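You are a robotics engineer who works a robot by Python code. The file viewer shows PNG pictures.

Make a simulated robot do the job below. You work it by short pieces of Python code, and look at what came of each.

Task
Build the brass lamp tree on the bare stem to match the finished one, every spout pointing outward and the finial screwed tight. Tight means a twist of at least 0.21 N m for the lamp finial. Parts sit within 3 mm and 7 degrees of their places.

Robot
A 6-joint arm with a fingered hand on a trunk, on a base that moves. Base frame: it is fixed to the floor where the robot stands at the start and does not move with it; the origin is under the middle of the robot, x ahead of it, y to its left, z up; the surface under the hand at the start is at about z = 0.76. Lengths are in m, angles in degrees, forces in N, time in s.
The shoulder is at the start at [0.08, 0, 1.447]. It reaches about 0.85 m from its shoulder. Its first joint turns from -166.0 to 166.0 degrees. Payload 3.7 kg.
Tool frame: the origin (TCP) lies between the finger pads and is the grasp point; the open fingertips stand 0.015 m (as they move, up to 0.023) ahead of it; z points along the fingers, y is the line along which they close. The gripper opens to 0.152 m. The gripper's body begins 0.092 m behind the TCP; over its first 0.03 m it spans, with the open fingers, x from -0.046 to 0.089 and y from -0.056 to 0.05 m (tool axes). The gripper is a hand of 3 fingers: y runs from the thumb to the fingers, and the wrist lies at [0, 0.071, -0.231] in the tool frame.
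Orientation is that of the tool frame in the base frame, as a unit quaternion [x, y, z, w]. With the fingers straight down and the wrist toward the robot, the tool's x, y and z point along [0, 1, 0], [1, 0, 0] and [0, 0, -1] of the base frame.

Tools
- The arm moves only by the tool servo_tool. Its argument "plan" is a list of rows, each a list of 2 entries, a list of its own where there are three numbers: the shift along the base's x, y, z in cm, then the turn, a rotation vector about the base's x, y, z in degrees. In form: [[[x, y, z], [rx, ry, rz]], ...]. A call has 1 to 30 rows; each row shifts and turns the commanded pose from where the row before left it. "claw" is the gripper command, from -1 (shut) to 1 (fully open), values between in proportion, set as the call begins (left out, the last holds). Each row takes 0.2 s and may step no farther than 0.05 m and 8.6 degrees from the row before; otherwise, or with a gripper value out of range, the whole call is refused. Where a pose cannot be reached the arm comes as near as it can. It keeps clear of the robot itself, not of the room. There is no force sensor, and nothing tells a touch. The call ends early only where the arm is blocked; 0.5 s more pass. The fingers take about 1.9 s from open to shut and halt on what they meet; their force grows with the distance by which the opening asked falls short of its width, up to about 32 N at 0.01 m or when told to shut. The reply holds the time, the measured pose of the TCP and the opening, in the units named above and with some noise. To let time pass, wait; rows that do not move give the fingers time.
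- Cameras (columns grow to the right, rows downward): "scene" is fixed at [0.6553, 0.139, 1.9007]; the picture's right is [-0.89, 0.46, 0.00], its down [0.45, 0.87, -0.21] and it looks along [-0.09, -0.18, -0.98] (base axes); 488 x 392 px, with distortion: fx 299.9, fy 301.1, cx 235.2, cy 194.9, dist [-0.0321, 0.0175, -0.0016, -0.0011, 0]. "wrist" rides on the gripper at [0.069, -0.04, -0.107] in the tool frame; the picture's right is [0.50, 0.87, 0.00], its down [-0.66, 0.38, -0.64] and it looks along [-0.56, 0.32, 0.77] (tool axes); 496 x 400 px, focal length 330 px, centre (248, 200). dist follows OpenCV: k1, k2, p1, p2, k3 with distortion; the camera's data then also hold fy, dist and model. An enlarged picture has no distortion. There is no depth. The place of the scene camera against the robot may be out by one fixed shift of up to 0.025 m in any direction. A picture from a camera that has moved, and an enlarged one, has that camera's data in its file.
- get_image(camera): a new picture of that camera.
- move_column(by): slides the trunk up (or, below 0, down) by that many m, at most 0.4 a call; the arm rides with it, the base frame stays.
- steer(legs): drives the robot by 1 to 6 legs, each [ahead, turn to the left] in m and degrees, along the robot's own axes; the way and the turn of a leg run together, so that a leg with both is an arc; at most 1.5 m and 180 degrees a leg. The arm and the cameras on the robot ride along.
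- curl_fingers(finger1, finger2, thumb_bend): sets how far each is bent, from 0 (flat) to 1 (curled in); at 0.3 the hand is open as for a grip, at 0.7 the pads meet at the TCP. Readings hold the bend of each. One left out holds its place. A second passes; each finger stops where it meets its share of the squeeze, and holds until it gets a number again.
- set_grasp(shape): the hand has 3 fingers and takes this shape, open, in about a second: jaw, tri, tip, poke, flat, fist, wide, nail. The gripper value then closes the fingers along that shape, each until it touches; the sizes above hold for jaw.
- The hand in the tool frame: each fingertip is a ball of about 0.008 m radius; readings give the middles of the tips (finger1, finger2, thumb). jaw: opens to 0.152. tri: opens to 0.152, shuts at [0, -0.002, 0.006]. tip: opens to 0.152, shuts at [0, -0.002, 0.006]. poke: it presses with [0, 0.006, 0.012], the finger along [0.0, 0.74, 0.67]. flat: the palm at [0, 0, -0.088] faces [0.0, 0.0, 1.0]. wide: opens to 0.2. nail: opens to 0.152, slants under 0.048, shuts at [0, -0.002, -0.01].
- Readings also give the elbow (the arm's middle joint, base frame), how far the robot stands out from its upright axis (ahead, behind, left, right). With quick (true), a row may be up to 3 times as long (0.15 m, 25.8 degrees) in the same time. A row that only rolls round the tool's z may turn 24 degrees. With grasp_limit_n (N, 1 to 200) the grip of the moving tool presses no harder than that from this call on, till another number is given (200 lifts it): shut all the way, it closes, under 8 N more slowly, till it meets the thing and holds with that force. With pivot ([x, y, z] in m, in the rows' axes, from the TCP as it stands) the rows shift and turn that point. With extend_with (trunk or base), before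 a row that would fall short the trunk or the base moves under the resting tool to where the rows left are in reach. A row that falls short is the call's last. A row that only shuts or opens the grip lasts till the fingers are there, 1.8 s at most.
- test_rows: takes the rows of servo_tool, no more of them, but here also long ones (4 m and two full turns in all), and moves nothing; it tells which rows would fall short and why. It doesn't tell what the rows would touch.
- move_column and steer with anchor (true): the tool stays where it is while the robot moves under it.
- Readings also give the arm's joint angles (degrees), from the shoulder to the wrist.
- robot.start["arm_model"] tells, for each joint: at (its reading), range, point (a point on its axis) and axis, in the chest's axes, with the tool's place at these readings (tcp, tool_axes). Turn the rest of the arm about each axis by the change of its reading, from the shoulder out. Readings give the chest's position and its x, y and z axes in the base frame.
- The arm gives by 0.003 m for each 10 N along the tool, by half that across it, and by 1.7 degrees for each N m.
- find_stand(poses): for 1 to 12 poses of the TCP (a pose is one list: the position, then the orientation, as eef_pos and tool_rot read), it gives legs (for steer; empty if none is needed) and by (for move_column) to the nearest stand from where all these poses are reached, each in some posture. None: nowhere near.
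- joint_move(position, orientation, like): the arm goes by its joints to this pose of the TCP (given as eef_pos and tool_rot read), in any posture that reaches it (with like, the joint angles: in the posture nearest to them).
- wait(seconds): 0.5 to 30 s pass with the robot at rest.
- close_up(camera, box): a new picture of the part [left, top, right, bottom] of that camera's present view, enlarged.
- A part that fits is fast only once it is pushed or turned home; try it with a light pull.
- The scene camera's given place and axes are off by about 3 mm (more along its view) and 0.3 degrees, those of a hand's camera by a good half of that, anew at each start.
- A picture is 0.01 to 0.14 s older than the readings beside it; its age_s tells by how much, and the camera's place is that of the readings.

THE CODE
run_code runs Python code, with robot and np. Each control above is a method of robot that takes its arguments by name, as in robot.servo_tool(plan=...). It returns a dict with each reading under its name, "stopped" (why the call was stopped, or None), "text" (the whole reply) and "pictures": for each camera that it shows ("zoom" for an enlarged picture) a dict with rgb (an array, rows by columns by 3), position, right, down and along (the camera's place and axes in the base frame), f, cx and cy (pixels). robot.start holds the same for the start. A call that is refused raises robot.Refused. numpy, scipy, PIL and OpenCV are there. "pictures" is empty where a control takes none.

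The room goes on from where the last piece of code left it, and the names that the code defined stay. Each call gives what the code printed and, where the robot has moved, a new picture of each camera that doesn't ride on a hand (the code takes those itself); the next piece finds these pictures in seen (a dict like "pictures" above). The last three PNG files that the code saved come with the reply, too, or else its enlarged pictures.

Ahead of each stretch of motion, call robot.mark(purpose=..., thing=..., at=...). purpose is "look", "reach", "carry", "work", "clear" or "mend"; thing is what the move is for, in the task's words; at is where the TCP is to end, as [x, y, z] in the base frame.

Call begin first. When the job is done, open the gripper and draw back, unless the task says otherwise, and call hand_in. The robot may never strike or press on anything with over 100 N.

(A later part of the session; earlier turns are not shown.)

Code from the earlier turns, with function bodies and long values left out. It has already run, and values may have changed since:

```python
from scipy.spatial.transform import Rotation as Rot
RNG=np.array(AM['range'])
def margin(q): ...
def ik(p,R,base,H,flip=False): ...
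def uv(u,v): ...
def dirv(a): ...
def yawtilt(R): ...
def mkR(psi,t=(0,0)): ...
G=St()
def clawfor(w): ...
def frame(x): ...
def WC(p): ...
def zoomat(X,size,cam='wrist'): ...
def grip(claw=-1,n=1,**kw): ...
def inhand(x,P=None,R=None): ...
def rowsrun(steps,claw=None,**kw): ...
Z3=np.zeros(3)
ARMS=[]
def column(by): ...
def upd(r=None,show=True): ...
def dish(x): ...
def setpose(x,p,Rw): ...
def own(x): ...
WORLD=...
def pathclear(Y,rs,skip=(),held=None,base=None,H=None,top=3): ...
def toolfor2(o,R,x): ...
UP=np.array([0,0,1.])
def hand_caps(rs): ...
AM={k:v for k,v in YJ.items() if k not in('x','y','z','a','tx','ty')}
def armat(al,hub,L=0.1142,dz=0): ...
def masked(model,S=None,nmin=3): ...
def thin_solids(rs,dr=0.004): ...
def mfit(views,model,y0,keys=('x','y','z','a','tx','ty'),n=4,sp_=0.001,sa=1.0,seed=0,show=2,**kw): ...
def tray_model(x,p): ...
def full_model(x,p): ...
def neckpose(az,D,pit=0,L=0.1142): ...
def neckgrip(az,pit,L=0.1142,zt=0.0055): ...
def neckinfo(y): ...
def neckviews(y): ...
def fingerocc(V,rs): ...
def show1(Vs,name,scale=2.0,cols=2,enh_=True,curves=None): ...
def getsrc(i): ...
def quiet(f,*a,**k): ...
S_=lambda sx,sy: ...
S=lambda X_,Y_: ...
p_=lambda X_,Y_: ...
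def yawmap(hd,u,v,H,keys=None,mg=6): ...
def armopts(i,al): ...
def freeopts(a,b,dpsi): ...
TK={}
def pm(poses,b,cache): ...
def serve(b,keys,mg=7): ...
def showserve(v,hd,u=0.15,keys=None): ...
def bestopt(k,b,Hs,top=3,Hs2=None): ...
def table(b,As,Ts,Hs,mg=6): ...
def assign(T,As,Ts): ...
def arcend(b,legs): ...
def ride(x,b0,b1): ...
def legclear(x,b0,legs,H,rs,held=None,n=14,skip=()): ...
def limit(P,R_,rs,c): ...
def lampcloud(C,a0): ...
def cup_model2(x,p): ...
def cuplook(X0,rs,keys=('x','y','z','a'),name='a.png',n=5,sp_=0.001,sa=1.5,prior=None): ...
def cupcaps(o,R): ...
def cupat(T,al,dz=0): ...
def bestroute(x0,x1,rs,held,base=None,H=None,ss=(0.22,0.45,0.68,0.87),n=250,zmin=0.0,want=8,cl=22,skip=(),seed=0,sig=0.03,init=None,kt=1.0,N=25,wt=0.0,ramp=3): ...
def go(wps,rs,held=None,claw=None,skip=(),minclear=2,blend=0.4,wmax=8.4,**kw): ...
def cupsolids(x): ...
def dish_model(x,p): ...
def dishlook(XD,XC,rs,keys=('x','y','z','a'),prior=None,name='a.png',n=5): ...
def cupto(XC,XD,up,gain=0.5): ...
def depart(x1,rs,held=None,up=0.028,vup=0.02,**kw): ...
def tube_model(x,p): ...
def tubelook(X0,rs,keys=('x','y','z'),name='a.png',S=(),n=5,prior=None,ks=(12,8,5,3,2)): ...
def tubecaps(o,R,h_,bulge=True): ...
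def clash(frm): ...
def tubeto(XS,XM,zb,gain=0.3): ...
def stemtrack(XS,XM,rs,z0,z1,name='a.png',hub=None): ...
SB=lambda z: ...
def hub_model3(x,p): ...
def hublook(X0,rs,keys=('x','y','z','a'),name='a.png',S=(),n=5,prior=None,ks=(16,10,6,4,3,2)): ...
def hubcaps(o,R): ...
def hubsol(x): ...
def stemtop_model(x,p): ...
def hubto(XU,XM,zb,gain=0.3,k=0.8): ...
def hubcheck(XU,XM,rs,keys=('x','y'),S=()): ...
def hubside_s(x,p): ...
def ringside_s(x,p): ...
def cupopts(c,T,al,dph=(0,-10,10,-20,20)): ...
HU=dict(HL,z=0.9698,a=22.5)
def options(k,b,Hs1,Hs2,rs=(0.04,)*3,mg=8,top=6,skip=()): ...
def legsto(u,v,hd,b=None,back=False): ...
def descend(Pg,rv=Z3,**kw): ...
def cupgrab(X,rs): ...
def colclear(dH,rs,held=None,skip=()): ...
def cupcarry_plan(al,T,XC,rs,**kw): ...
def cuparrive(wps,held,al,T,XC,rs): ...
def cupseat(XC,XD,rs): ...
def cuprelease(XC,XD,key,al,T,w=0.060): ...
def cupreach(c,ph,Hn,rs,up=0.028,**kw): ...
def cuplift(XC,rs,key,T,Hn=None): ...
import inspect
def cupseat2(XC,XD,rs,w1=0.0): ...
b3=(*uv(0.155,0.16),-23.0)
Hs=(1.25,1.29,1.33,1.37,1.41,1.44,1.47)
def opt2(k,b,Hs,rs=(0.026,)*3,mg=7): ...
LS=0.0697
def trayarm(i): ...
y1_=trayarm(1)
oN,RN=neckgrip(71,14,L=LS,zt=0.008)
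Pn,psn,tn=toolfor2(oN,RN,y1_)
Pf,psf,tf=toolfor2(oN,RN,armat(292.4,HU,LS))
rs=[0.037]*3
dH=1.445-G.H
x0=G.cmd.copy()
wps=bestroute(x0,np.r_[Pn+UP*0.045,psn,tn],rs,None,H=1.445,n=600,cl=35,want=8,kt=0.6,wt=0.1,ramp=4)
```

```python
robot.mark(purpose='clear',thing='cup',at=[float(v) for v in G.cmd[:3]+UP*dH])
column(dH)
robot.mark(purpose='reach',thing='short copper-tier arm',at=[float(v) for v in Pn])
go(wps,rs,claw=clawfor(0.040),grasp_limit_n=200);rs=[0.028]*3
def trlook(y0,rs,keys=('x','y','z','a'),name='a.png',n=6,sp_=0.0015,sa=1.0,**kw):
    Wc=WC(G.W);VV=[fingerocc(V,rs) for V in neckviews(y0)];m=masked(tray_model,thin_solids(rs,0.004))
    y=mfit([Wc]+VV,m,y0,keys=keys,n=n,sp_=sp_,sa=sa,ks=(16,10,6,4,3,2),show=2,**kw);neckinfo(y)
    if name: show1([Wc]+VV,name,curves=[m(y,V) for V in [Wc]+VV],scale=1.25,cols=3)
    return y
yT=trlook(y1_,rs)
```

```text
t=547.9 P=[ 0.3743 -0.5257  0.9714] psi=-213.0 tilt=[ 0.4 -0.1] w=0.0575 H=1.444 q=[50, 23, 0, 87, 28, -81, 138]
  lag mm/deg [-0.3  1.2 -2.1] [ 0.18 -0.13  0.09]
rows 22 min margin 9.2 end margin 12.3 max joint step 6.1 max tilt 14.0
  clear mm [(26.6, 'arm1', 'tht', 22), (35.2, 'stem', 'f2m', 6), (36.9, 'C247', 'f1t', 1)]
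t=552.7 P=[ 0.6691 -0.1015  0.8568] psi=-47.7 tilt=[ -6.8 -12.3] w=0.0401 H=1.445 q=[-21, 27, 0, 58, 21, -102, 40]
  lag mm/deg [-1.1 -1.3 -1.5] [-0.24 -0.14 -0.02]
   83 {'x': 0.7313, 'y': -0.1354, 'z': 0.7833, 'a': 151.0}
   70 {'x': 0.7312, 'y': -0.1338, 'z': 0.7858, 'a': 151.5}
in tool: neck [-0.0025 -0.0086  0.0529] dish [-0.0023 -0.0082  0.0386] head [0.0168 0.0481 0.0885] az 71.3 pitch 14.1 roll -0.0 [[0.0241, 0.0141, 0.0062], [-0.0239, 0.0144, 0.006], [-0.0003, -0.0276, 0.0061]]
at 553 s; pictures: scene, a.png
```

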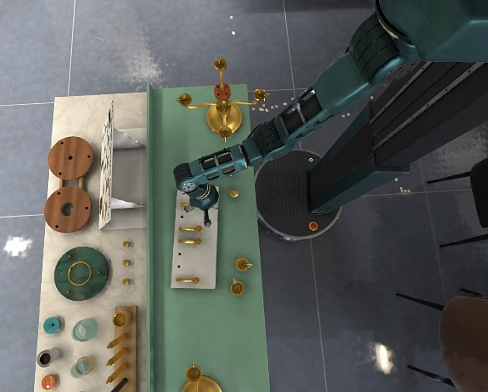

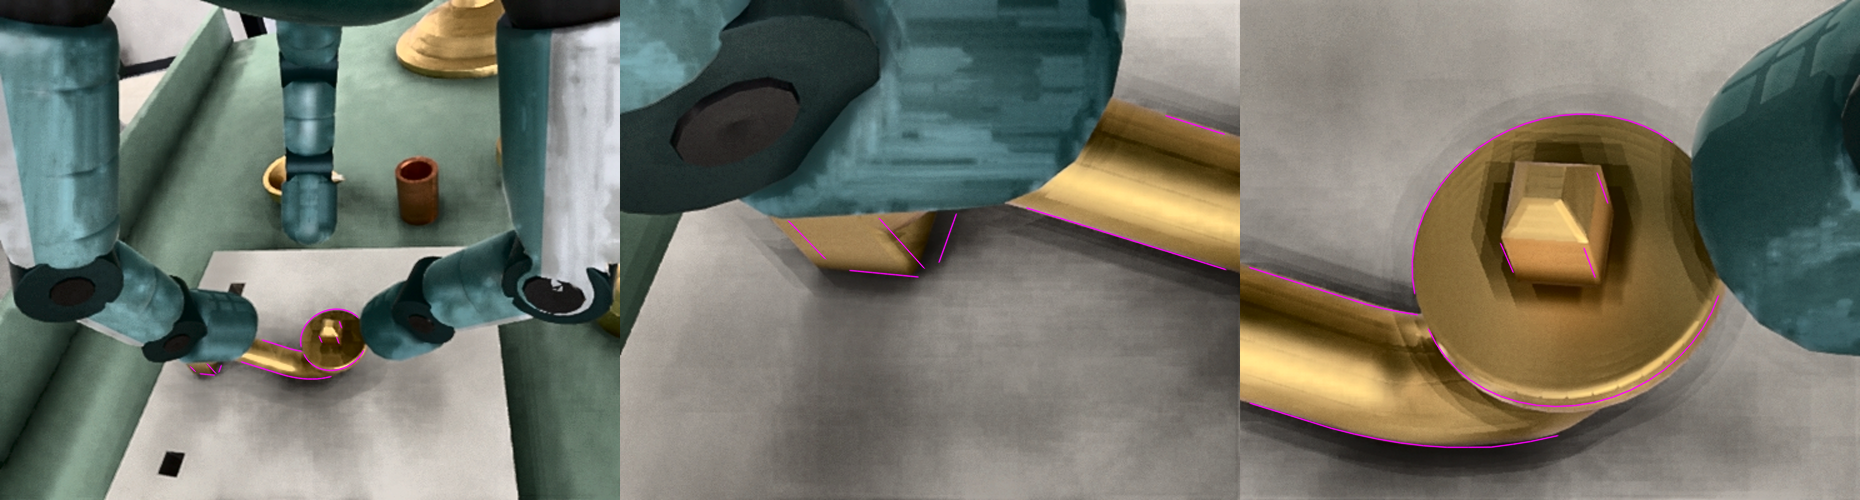

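```python
Pn,psn,tn=toolfor2(oN,RN,yT);Rn=mkR(psn,tn);rv=Rot.from_matrix(Rn@G.R.T).as_rotvec(degrees=True);print(Pn-G.P,rv)
descend(Pn,rv*0.5)
yT=trlook(yT,rs,n=5,sp_=0.001,sa=0.5)
```

```text
[ 0.0006  0.0002 -0.0457] [ 0.0787  0.0188 -0.2636]
t=554.1 P=[ 0.6699 -0.1018  0.8125] psi=-47.8 tilt=[ -6.6 -12.2] w=0.0401 H=1.445 q=[-21, 31, 0, 40, 20, -90, 36]
  cmd [  0.6704  -0.101    0.8117 -47.6186  -6.6955 -12.2968] lag mm [-0.9 -0.2  0.6]
   49 {'x': 0.7335, 'y': -0.1354, 'z': 0.784, 'a': 152.8}
   45 {'x': 0.7333, 'y': -0.1353, 'z': 0.7837, 'a': 152.9}
in tool: neck [0.0003 0.0031 0.0095] dish [ 0.0004  0.0035 -0.0048] head [0.0215 0.0591 0.045 ] az 69.4 pitch 13.9 roll 0.3 [[0.0241, 0.0141, 0.0062], [-0.0239, 0.0144, 0.006], [-0.0003, -0.0276, 0.0061]]
at 554 s; pictures: scene, a.png
```

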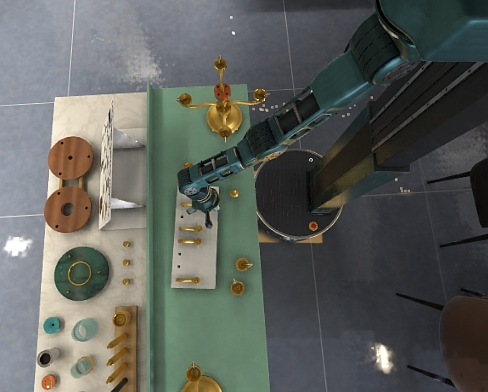

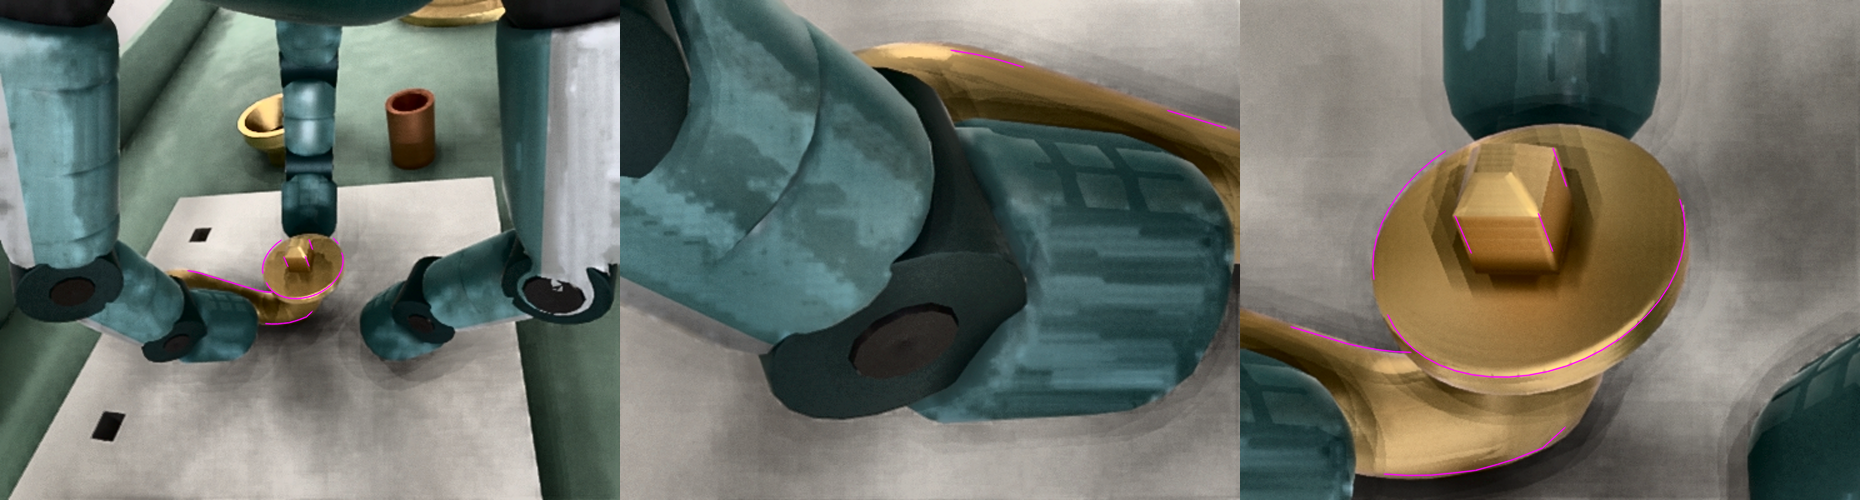

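```python
d=G.R@np.array([-0.0012,-0.0008,0.005])-(G.cmd[:3]-G.P)*0.5;rv=-G.R[:,2]*1.8
rowsrun([(d*0.6,rv*0.6),(d*0.4,rv*0.4)])
yT=trlook(yT,rs,keys=('x','y','z'),n=4,sp_=0.001,name=None)
o_,R_=inhand(yT);dz_=(o_+R_@[LS,0,0.034]);assert -0.0125<dz_[2]<-0.0075 and np.linalg.norm(dz_[:2]-[0.002,0.0046])<0.003,dz_
grip(-1,grasp_limit_n=200);rs=[0.014,0.011,0.009]
yG=trlook(yT,rs,keys=('x','y','z','a','tx','ty'),n=6,sp_=0.001,sa=1)
```

```text
t=555.0 P=[ 0.669  -0.1041  0.8073] psi=-46.0 tilt=[ -6.5 -12.4] w=0.0402 H=1.445 q=[-21, 33, 0, 36, 19, -88, 33]
  cmd [  0.6698  -0.1022   0.807  -45.8184  -6.6936 -12.2983] lag mm [-0.5 -1.3  0.8]
   46 {'x': 0.7326, 'y': -0.1366, 'z': 0.7825}
   45 {'x': 0.7325, 'y': -0.1367, 'z': 0.7822}
in tool: neck [0.0012 0.0032 0.0059] dish [ 0.0013  0.0036 -0.0084] head [0.0206 0.0598 0.0414] az 71.2 pitch 14.0 roll 0.2 [[0.0241, 0.0141, 0.0062], [-0.0239, 0.0144, 0.006], [0.0001, -0.0276, 0.0059]]
t=557.3 P=[ 0.6705 -0.1018  0.8082] psi=-45.6 tilt=[ -6.4 -12.8] w=0.0108 H=1.444 q=[-21, 32, 0, 37, 19, -88, 33]
tips [[0.0143, 0.0091, 0.0053], [-0.0072, 0.0043, 0.0038], [-0.0008, -0.0076, 0.0045]] bend [0.65, 0.7, 0.69]
   23 {'x': 0.7323, 'y': -0.1188, 'z': 0.7851, 'a': 149.9, 'tx': 11.6, 'ty': 2.1}
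   19 {'x': 0.7434, 'y': -0.1374, 'z': 0.821, 'a': 155.5, 'tx': -2.3, 'ty': -35.0}
in tool: neck [ 0.012  -0.0034 -0.0053] dish [ 0.0107 -0.0006 -0.0193] head [0.0297 0.0481 0.038 ] az 74.0 pitch 22.0 roll 7.7 [[0.0143, 0.0091, 0.0053], [-0.0072, 0.0043, 0.0038], [-0.0008, -0.0076, 0.0045]]
at 557 s; pictures: scene, a.png
```

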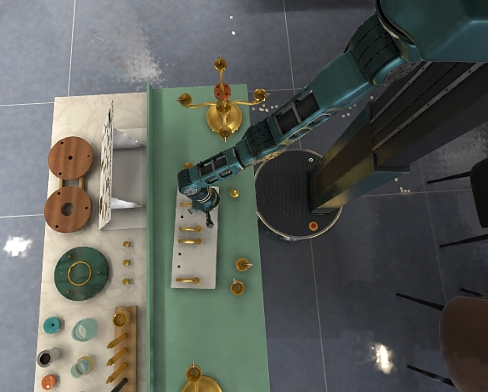

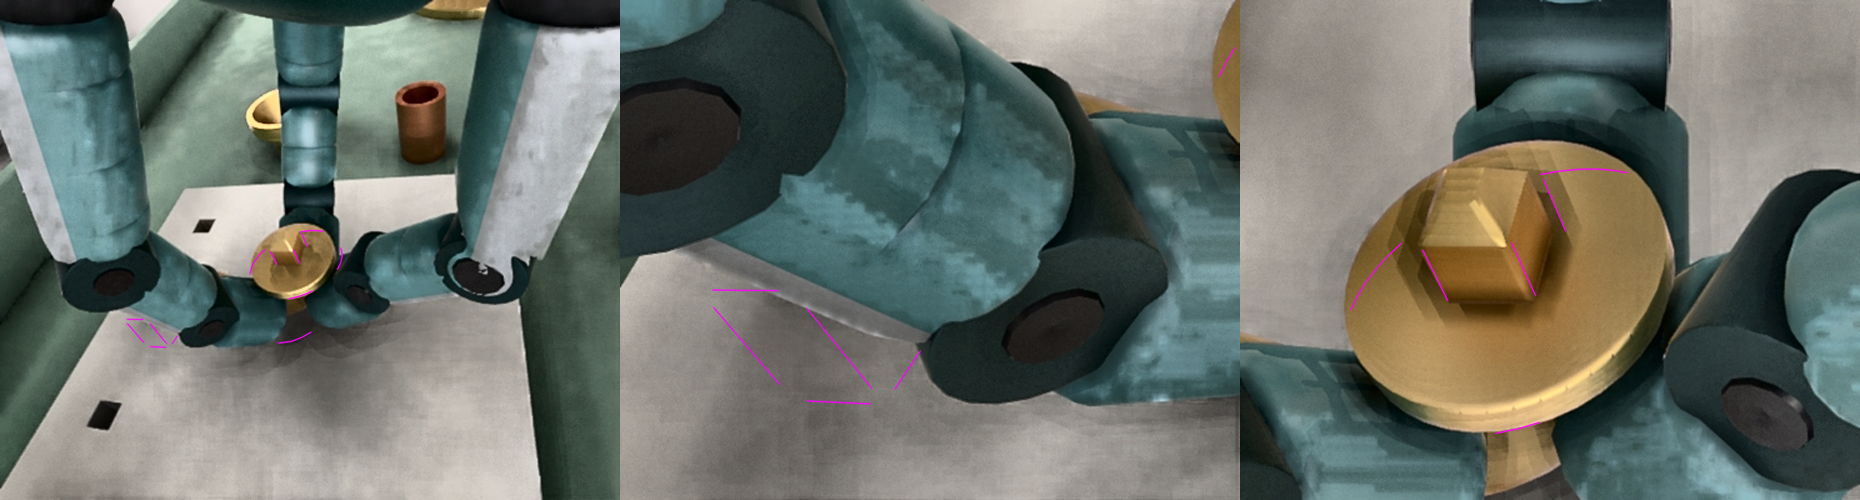

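```python
Dp=dish(yT)+UP*0.001
XD=dict(x=Dp[0],y=Dp[1],z=Dp[2],a=151.5,tx=0,ty=0)
Zd=zoomat(Dp+UP*0.003,0.036)
X=mfit([Zd],dish_model,XD,keys=('x','y','z','a','tx','ty'),n=12,sp_=0.0015,sa=1.5,ks=(40,24,16,10,6,4,3,2),show=4)
def armfromdish(X):
    o,R=frame(X);return setpose(dict(AM,L=LS,x=0,y=0,z=0,a=0,tx=0,ty=0),o-R@[LS,0,0.034],R)
yG=armfromdish(X);neckinfo(yG);print(own(yG),yG['a'],frame(yG)[0])
Wc=WC(G.W);Zs=zoomat(frame(yG)[0]+frame(yG)[1]@[0.03,0,0.01],0.2,'scene');Zh=zoomat(frame(yG)[0],0.09)
show1([Wc,Zd,Zh,Zs],'a.png',curves=[full_model(dict(yG,peg=1),Wc),dish_model(X,Zd),full_model(dict(yG,peg=1),Zh),[]],scale=1.5)
```

```text
   39 {'x': 0.6743, 'y': -0.1002, 'z': 0.8207, 'a': 147.4, 'tx': -3.1, 'ty': 2.0}
   38 {'x': 0.6743, 'y': -0.1002, 'z': 0.8207, 'a': 147.3, 'tx': -3.1, 'ty': 2.0}
   19 {'x': 0.675, 'y': -0.1102, 'z': 0.8099, 'a': 163.6, 'tx': -4.0, 'ty': -14.7}
   19 {'x': 0.6726, 'y': -0.1137, 'z': 0.8073, 'a': 181.2, 'tx': -6.8, 'ty': -0.6}
in tool: neck [0.0035 0.0042 0.0028] dish [ 0.0049  0.0044 -0.0114] head [0.015  0.0628 0.0386] az 77.2 pitch 14.3 roll -5.0 [[0.0143, 0.0091, 0.0053], [-0.0072, 0.0043, 0.0038], [-0.0008, -0.0076, 0.0045]]
[3.64 0.  ] 147.41113078453336 [ 0.7319 -0.1396  0.7868]
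at 557 s; pictures: a.png
```

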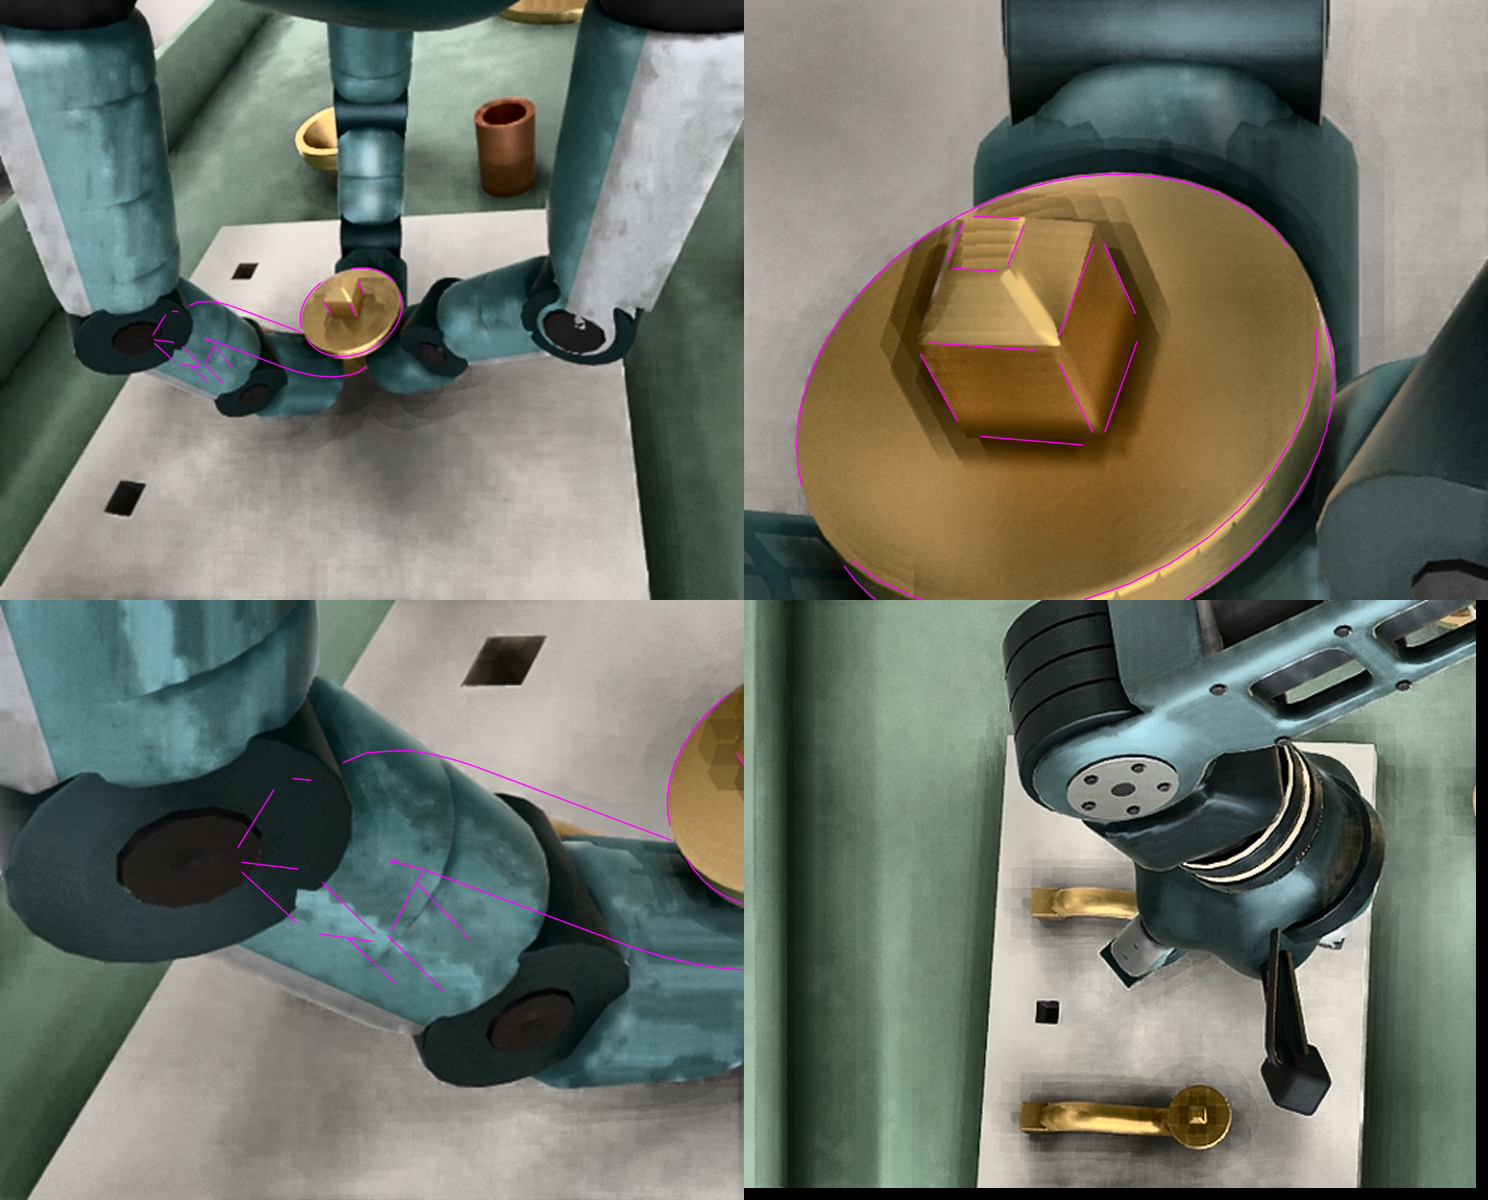

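```python
def dishtrack(oD,RD,name=None,n=5,size=0.04):
    """dish pose from its last pose in the hand"""
    X0=setpose(dict(x=0,y=0,z=0,a=0,tx=0,ty=0),G.P+G.R@oD,G.R@RD);Zd=zoomat(frame(X0)[0]+frame(X0)[1][:,2]*0.001,size)
    X=mfit([Zd],dish_model,X0,keys=('x','y','z','a','tx','ty'),n=n,sp_=0.0004,sa=1.0,ks=(12,8,6,4,3,2),show=0)
    o,R=inhand(X);print('dish sc %.0f in tool'%X['sc'],o.round(4),'change mm',((o-oD)*1e3).round(1),'deg (roll,pitch,yaw)',Rot.from_matrix(RD.T@R).as_rotvec(degrees=True).round(1),G.last['fingertips'])
    return X,Zd
oD,RD=inhand(X);X,Zd0=dishtrack(oD,RD);oD,RD=inhand(X)
Zs0=zoomat(np.array([0.72,-0.125,0.80]),0.16,'scene')
WORLD.pop('arm1');AL=292.4
robot.mark(purpose='carry',thing='short copper-tier arm',at=[float(v) for v in Pf])
ax=np.r_[dirv(151.5+90),0]
rowsrun([(UP*0.0005,ax*1.2),(UP*0.002,ax*0.6),(UP*0.0035,Z3),(UP*0.002,Z3)])
X,Zd=dishtrack(oD,RD)
Zs=zoomat(np.array([0.72,-0.125,0.80]),0.16,'scene')
show1([Zd0,Zd,Zs0,Zs],'a.png',curves=[[],dish_model(X,Zd),[],[]],scale=1.5)
```

```text
dish sc 47 in tool [ 0.0057  0.0038 -0.0128] change mm [ 0.8 -0.6 -1.3] deg (roll,pitch,yaw) [-0.5 -0.7  4.9] [[0.0143, 0.0091, 0.0053], [-0.0072, 0.0043, 0.0038], [-0.0008, -0.0076, 0.0045]]
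t=558.6 P=[ 0.6672 -0.1031  0.8118] psi=-45.7 tilt=[ -7.2 -13.2] w=0.0001 H=1.445 q=[-21, 30, 0, 43, 19, -90, 35]
  cmd [  0.6698  -0.1022   0.815  117.3881  -3.4274 -29.075 ] lag mm [-3.  -0.5 -3.1]
dish sc 16 in tool [ 0.0089  0.0003 -0.018 ] change mm [ 3.2 -3.5 -5.2] deg (roll,pitch,yaw) [-2.2  0.3 -6.3] [[0.0078, 0.0045, 0.0055], [-0.0055, 0.0028, 0.006], [-0.0002, -0.0038, 0.0047]]
at 559 s; pictures: scene, a.png
```

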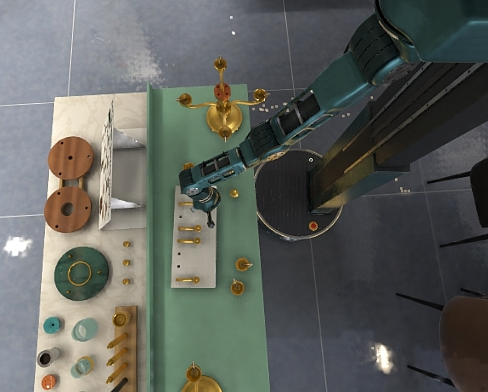

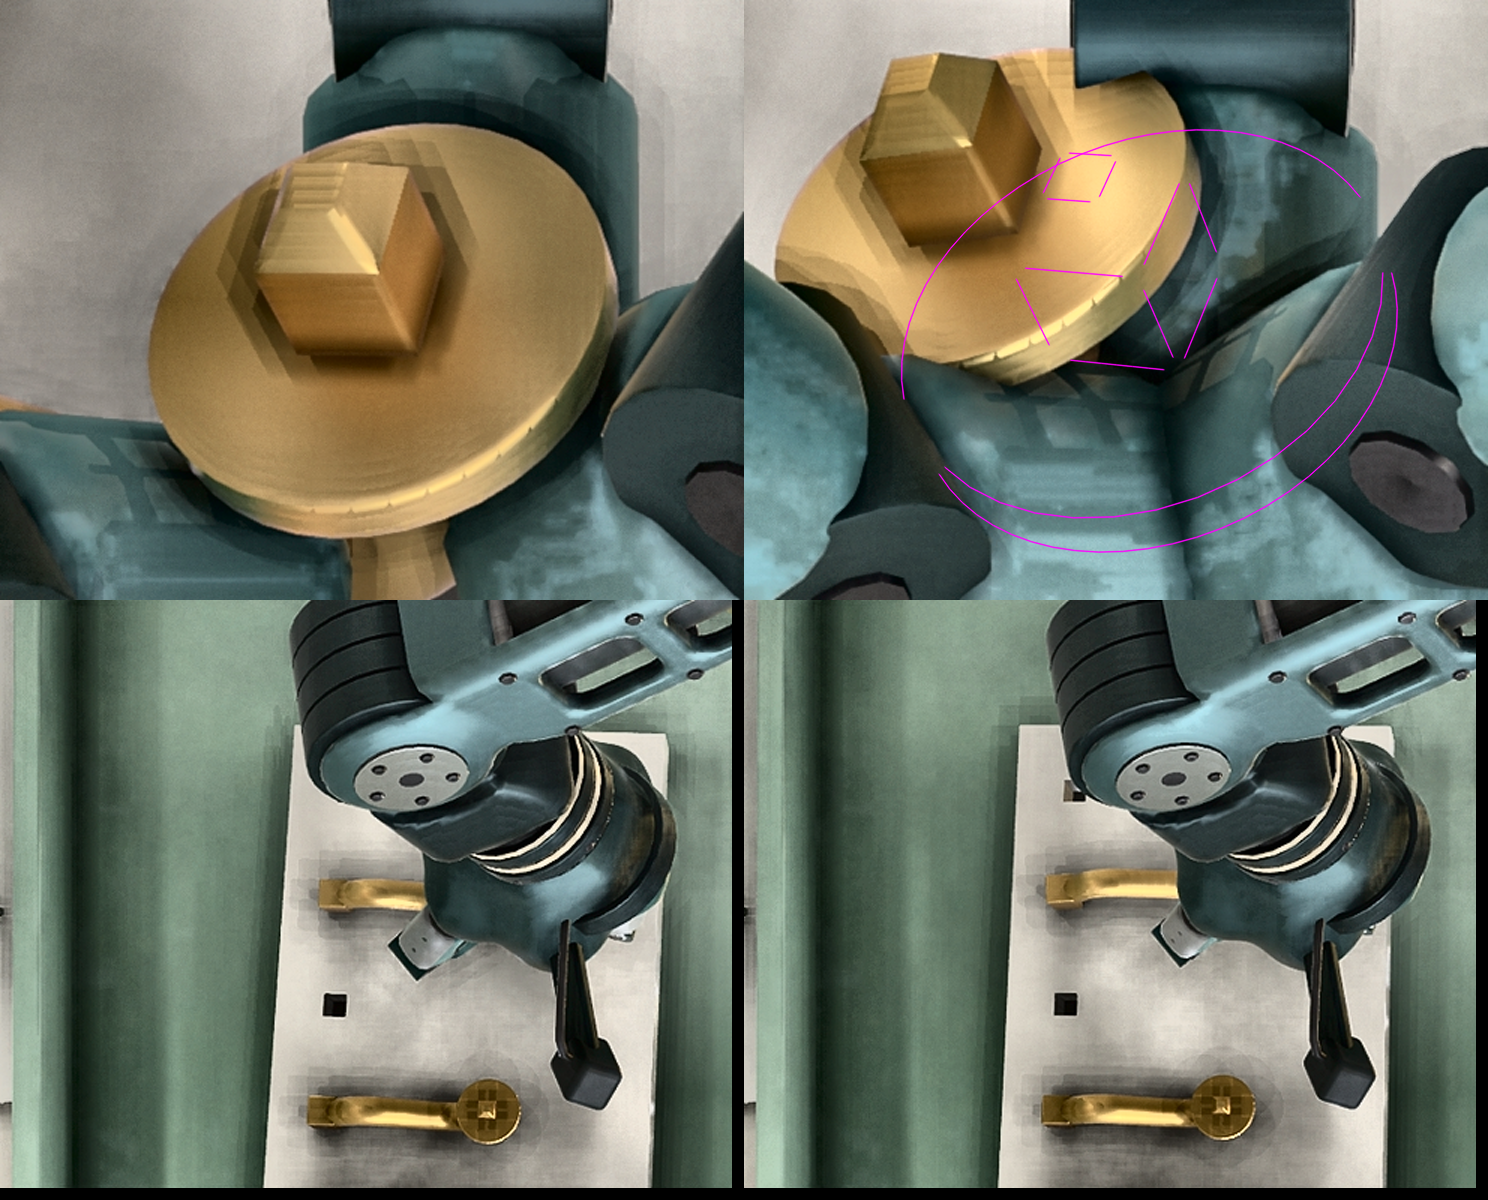

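```python
n0=int(dishtrack.__code__.co_filename[4:]);print(n0)
print(clash(n0-16))
import re
for i in range(1,60):
    try: s=getsrc(i)
    except Exception: continue
    for l in s.split('\n'):
        if re.search(r'(^|;)\s*RD\s*=',l): print(i,l[:200])
```

```text
474
{'RD': ['Rpsi'], 'trayarm': ['traymodel'], 'fl': ['floor_model'], 'Zs': ['sidelook'], 'AL': ['rep']}
10 RD=np.array([[0,1,0],[1,0,0],[0,0,-1.]])
at 559 s; pictures: none, as the robot has not moved
```

```python
oDs,RDs=oD,RD.copy();RD=np.array([[0,1,0],[1,0,0],[0,0,-1.]])
Rc=Rot.from_rotvec(ax*1.8,degrees=True).as_matrix()@mkR(-45.8184,(-6.6936,-12.2983));yy,tt=yawtilt(Rc);G.cmd=np.r_[G.cmd[:3],yy,tt];G.psi=yy;upd();print(G.cmd)
for i in range(60,400):
    try: s=getsrc(i)
    except Exception: continue
    ds=re.findall(r'^def (\w+)\(',s,re.M);ms=[l.strip()[:110] for l in re.split(r'[\n;]',s) if re.search(r'(?<![a-z_])(grip|curl)\(|set_grasp|curl_fingers',l) and not l.startswith('def')]
    g_=[d_ for d_ in ds if 'grip' in d_ or 'pose' in d_]
    if g_ or ms: print(i,g_,ms)
```

```text
t=558.6 P=[ 0.6672 -0.1031  0.8118] psi=-45.7 tilt=[ -7.2 -13.2] w=0.0001 H=1.445 q=[-21, 30, 0, 43, 19, -90, 35]
[  0.6698  -0.1022   0.815  -45.8186  -7.5525 -13.8802]
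62 ['bargrip'] []
66 ['bargrip'] []
68 [] ['r=robot.curl_fingers(finger1=bendfor(rs[0]),finger2=bendfor(rs[1]),thumb_bend=bendfor(rs[2]))', "curl([inf['s']+0.012,inf['s']+0.012,inf['th']+0.005])"]
69 [] ['grip(grasp_limit_n=20)']
77 [] ['curl(pre)']
79 [] ["if G.last['width']>0.02: grip()"]
93 ['sidegrip'] []
98 ['humpgrip'] []
99 [] ['curl([0.018,0.018,0.0078])']
103 [] ['r=curl([0.0195,0.0195,0.024])']
106 [] ['r=curl([0.021,0.021,0.0185])']
107 [] ['r=curl([0.0175,0.0175,0.0065])']
111 [] ['r=grip(-1)']
112 ['flatgrip'] ["r=robot.set_grasp(shape='nail')"]
122 [] ['r=grip(-1,grasp_limit_n=7)']
124 [] ['r=curl([0.0165,0.0165,0.026])']
126 [] ['r=curl([0.0165,0.0165,0.028])']
130 [] ['r=robot.curl_fingers(thumb_bend=0.69)']
139 ['rollpose'] []
157 [] ["r=robot.set_grasp(shape='jaw')"]
158 [] ['r=robot.curl_fingers(thumb_bend=bendfor(0.0225))']
161 [] ['r=curl([0.0128,0.0128,0.0115])']
163 [] ['r=curl([0.0155,0.0155,0.0205])']
164 [] ['r=curl([0.0138,0.0138,0.0105])']
176 ['flatgrip2'] []
183 [] ['r=curl([0.0165,0.0165,0.021])']
185 [] ['r=robot.curl_fingers(thumb_bend=bendfor(0.0100))']
186 [] ['r=robot.curl_fingers(thumb_bend=bendfor(0.019))']
187 [] ['r=robot.curl_fingers(thumb_bend=bendfor(0.022))']
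188 [] ['r=robot.curl_fingers(thumb_bend=bendfor(0.0100))']
211 [] ['r=robot.curl_fingers(thumb_bend=bendfor(0.030))']
215 ['sidegrip'] []
216 ['sidegrip'] []
222 [] ['r=robot.curl_fingers(thumb_bend=bendfor(0.010))']
225 ['flatpose'] []
231 ['gripdef'] []
234 [] ['r=curl([0.0165,0.0165,0.028])']
236 [] ['r=robot.curl_fingers(thumb_bend=bendfor(0.010))']
245 ['pose5'] []
261 ['tpose'] []
267 [] ['r=robot.curl_fingers(thumb_bend=bendfor(0.0087))']
281 [] ["if re.search(r'curl\\(|curl_fingers|grip\\(|set_grasp|grasp_limit|robot\\.mark',l) and not l.startswith('def'): p"]
290 ['neckpose'] []
292 ['neckpose'] []
294 ['edgepose', 'neckgrip'] []
295 ['slidegrip'] []
300 [] ['r=robot.curl_fingers(thumb_bend=bendfor(0.0112))']
306 [] ['r=robot.curl_fingers(thumb_bend=bendfor(0.020))']
310 [] ['r=grip(-1)']
325 ['edgepose2'] []
328 [] ['r=grip(clawfor(0.040))']
334 [] ['r=robot.curl_fingers(finger1=bendfor(0.0120))']
335 [] ['r=robot.curl_fingers(finger1=bendfor(0.0125))']
337 [] ['r=robot.curl_fingers(finger1=bendfor(0.023))']
339 [] ['r=robot.curl_fingers(finger1=bendfor(0.0075))']
342 [] ['r=robot.curl_fingers(finger1=bendfor(0.021))']
343 [] ['r=grip(clawfor(0.026),n=2)']
345 [] ['r=robot.curl_fingers(finger1=bendfor(0.009))']
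361 [] ['r=robot.curl_fingers(finger1=bendfor(0.018))']
363 [] ['r=robot.curl_fingers(finger1=bendfor(0.018))']
373 [] ['r=grip(-1)']
397 [] ['r=grip(clawfor(0.040))']
at 559 s; pictures: none, as the robot has not moved
```

```python
Dg=G.P+G.R@[-0.001,0.0155,-0.009]
Wc=WC(G.W);Zd=zoomat(Dg,0.04);Zs=zoomat(np.array([0.728,-0.125,0.795]),0.10,'scene');Zh=zoomat(np.array([0.7329,-0.1354,0.785]),0.09)
PV=[Wc,Zd,Zs,Zh];show1(PV,'a.png',scale=2)
show1([Zs0,zoomat(np.array([0.72,-0.125,0.80]),0.16,'scene')],'b.png',scale=2,curves=[tray_model(y1_,Zs0),[]])
```

```text
at 559 s; pictures: a.png, b.png
```

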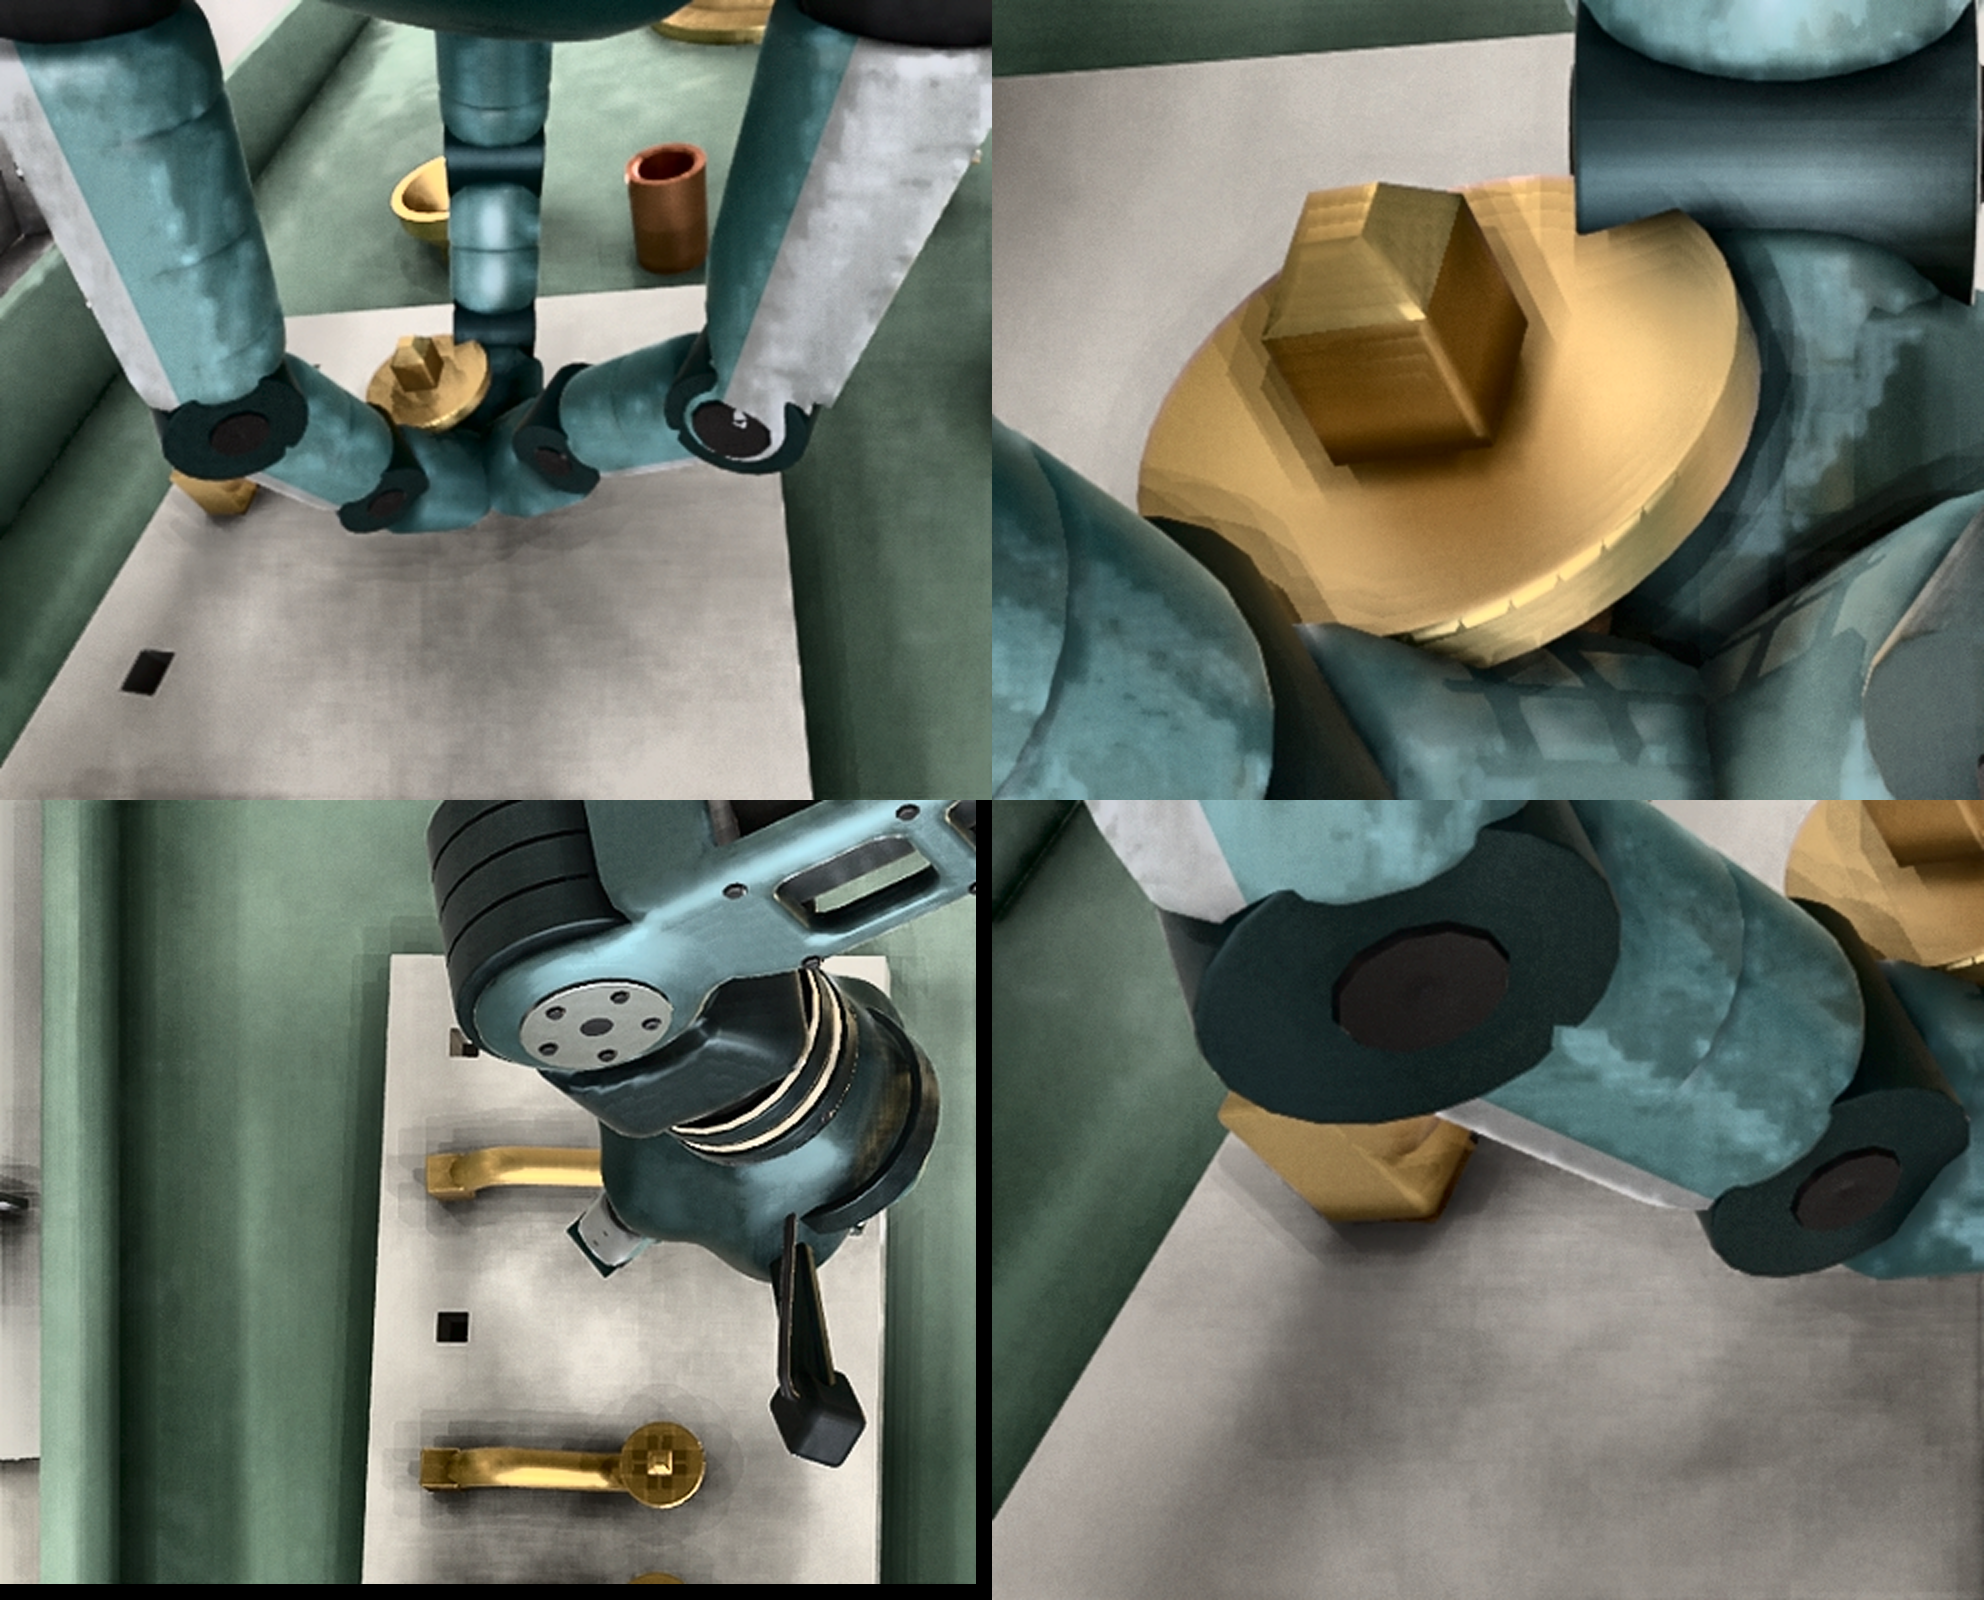

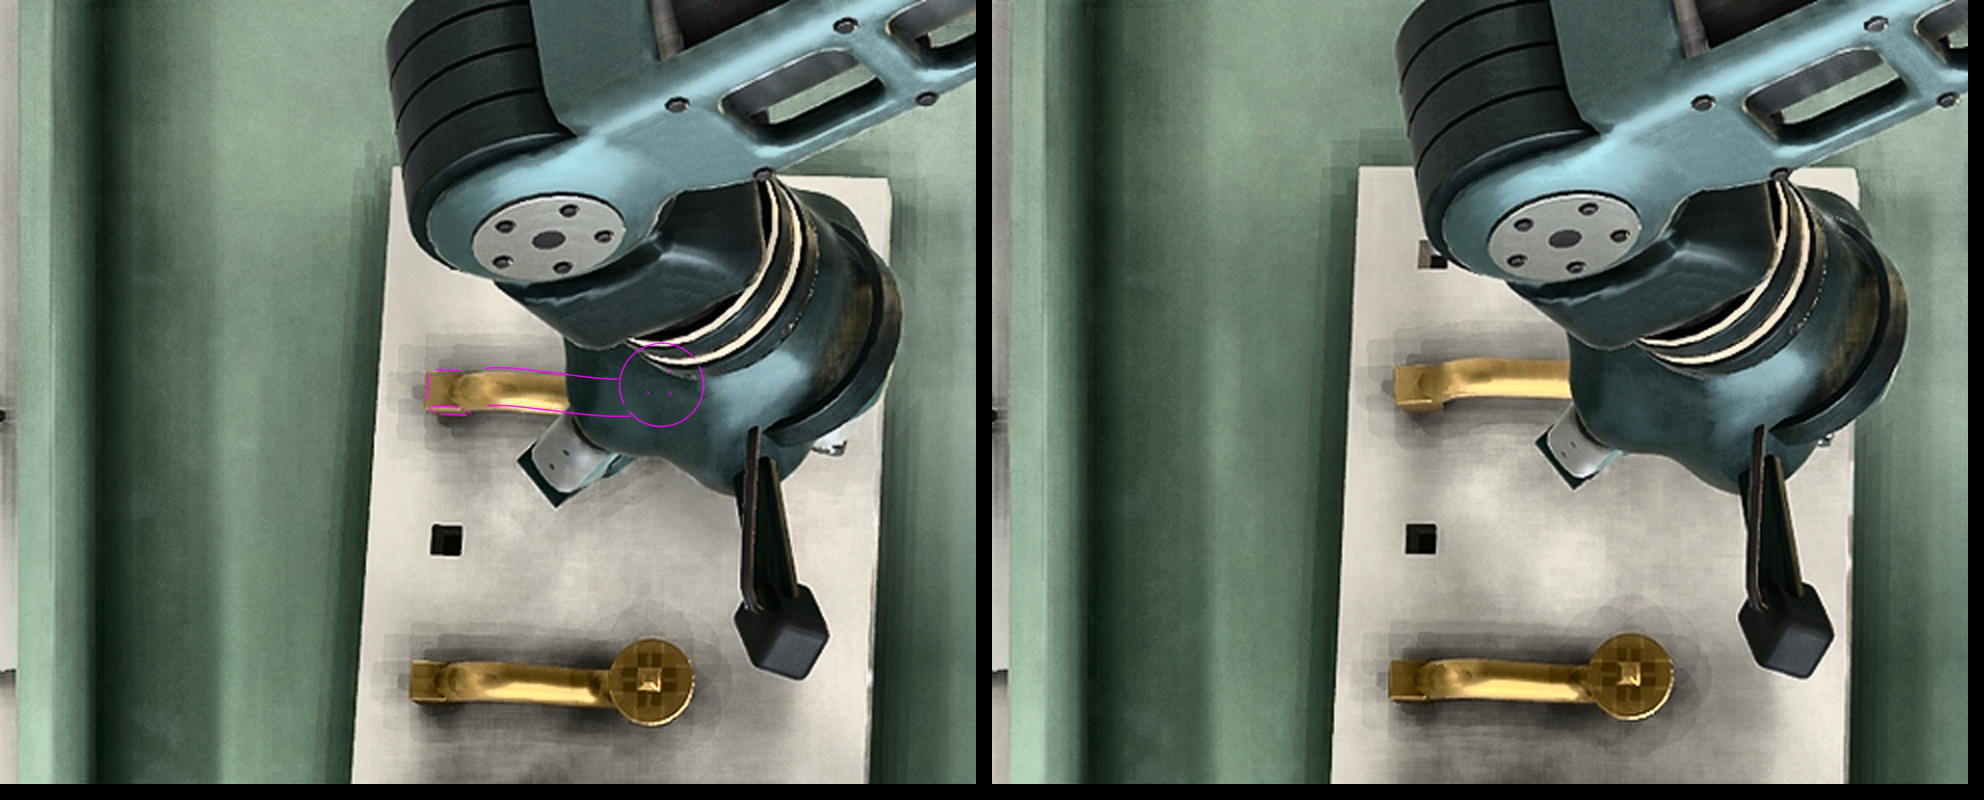

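```python
def rimgrip(az,zt=0.0042,pit=0): return neckpose(az,(0,0,zt),pit,LS)
cam=np.array([0.069,-0.04,-0.107])
def visfrac(az,pts,rs=(0.017,)*3,pit=0):
    o,R=rimgrip(az,pit=pit);out=[]
    for p in pts:
        X_=o+R@np.array(p);ray=cam+(X_-cam)*np.linspace(0.2,0.98,80)[:,None];m_=9
        for nm,a,b,r in hand_caps(rs)[:12]:
            t=np.clip((ray-a)@(b-a)/((b-a)@(b-a)),0,1);m_=min(m_,(np.linalg.norm(ray-a-t[:,None]*(b-a),axis=1)-r).min())
        m_=min(m_,np.linalg.norm(ray-[0,0,0.003],axis=1).min()-0.0125)
        v=X_-cam;px=np.array([v@[0.5,0.866,0],v@[-0.66,0.38,-0.64]])/(v@[-0.56,0.32,0.77])*330+[248,200]
        out.append((round(m_*1e3),int(px[0]),int(px[1])))
    return out
for az in list(range(0,60,10))+list(range(90,140,10))+list(range(170,220,10))+list(range(250,310,10)): print(az,visfrac(az,[(0,0,0.012),(0,0,-0.005),(0,0,-0.021),(-0.02,0,-0.024)]))
def rimmap(b,Hs,targets):
    azs=np.arange(0,360,10);print(' '*17,''.join(f'{a:<6d}' for a in azs[::6]))
    for nm,y_ in targets.items():
        for H_ in Hs:
            s=''
            for az in azs:
                P_,ps,t_=toolfor2(*rimgrip(az),y_);m_=min(margin(ik(P_+UP*d,mkR(ps,t_),b,H_)) for d in (0,0.04));s+='#' if m_>=13 else '+' if m_>=7 else '.'
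            print(f'{nm:10s} H {H_:.2f}',s)
TG={f'arm{i}':trayarm(i) for i in (1,3,4,7)}|{f'sock{int(a)}':armat(a,HU,LS) for a in (22.4,112.4,202.4,292.4)}
rimmap(G.base,(1.33,1.39,1.445),TG)
```

```text
0 [(37, 348, -2), (39, 338, -9), (40, 330, -15), (45, 360, -67)]
10 [(31, 372, 19), (34, 359, 10), (36, 350, 3), (40, 386, -40)]
20 [(25, 389, 45), (28, 375, 33), (31, 365, 24), (34, 405, -9)]
30 [(19, 399, 71), (22, 386, 58), (25, 375, 47), (28, 416, 23)]
40 [(13, 404, 98), (17, 390, 83), (20, 380, 71), (21, 420, 55)]
50 [(7, 403, 123), (11, 390, 107), (15, 380, 94), (15, 418, 85)]
90 [(-6, 361, 203), (-10, 353, 184), (-8, 346, 168), (-9, 370, 178)]
100 [(0, 344, 217), (-4, 338, 197), (-8, 332, 181), (-7, 351, 194)]
110 [(6, 326, 228), (2, 321, 208), (-3, 317, 192), (-1, 332, 206)]
120 [(12, 307, 236), (7, 304, 216), (3, 300, 200), (5, 312, 216)]
130 [(7, 288, 242), (7, 285, 222), (7, 283, 206), (9, 291, 223)]
170 [(7, 208, 242), (7, 210, 222), (7, 212, 206), (9, 205, 223)]
180 [(11, 188, 236), (7, 192, 216), (3, 195, 200), (5, 184, 216)]
190 [(6, 169, 228), (1, 174, 208), (-3, 179, 192), (-1, 164, 207)]
200 [(0, 151, 217), (-4, 158, 197), (-8, 163, 181), (-7, 144, 194)]
210 [(-6, 135, 203), (-10, 143, 184), (-8, 149, 168), (-9, 126, 179)]
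250 [(7, 93, 124), (11, 106, 107), (15, 116, 94), (15, 78, 86)]
260 [(13, 92, 98), (17, 106, 83), (20, 116, 71), (21, 76, 55)]
270 [(19, 97, 72), (22, 110, 58), (25, 121, 48), (28, 80, 23)]
280 [(25, 107, 45), (28, 120, 34), (31, 131, 25), (34, 91, -8)]
290 [(31, 124, 20), (34, 137, 11), (36, 146, 3), (40, 110, -39)]
300 [(37, 148, -1), (39, 158, -9), (40, 166, -14), (45, 136, -67)]
                  0     60    120   180   240   300   
arm1       H 1.33 #++..................+######+..+####
arm1       H 1.39 ###++..............++#######+..+####
arm1       H 1.45 ####................#########..#####
arm3       H 1.33 ####+................+#######+..+###
arm3       H 1.39 ####+................########+..+###
arm3       H 1.45 #........................#####..####
arm4       H 1.33 #####+...............+########...###
arm4       H 1.39 ###.....................######..+###
arm4       H 1.45 ............................##..+##.
arm7       H 1.33 ....................................
arm7       H 1.39 ....................................
arm7       H 1.45 ....................................
sock22     H 1.33 ....................................
sock22     H 1.39 +....+..............................
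sock22     H 1.45 +...+##++........................+##
sock112    H 1.33 ....................................
sock112    H 1.39 ....................................
sock112    H 1.45 .........................++....++...
sock202    H 1.33 ....................................
sock202    H 1.39 ....................................
sock202    H 1.45 .............+##....+#+.............
sock292    H 1.33 ....................................
sock292    H 1.39 .....++#....+#++....................
sock292    H 1.45 ...+####+...+###++..................
at 559 s; pictures: none, as the robot has not moved
```

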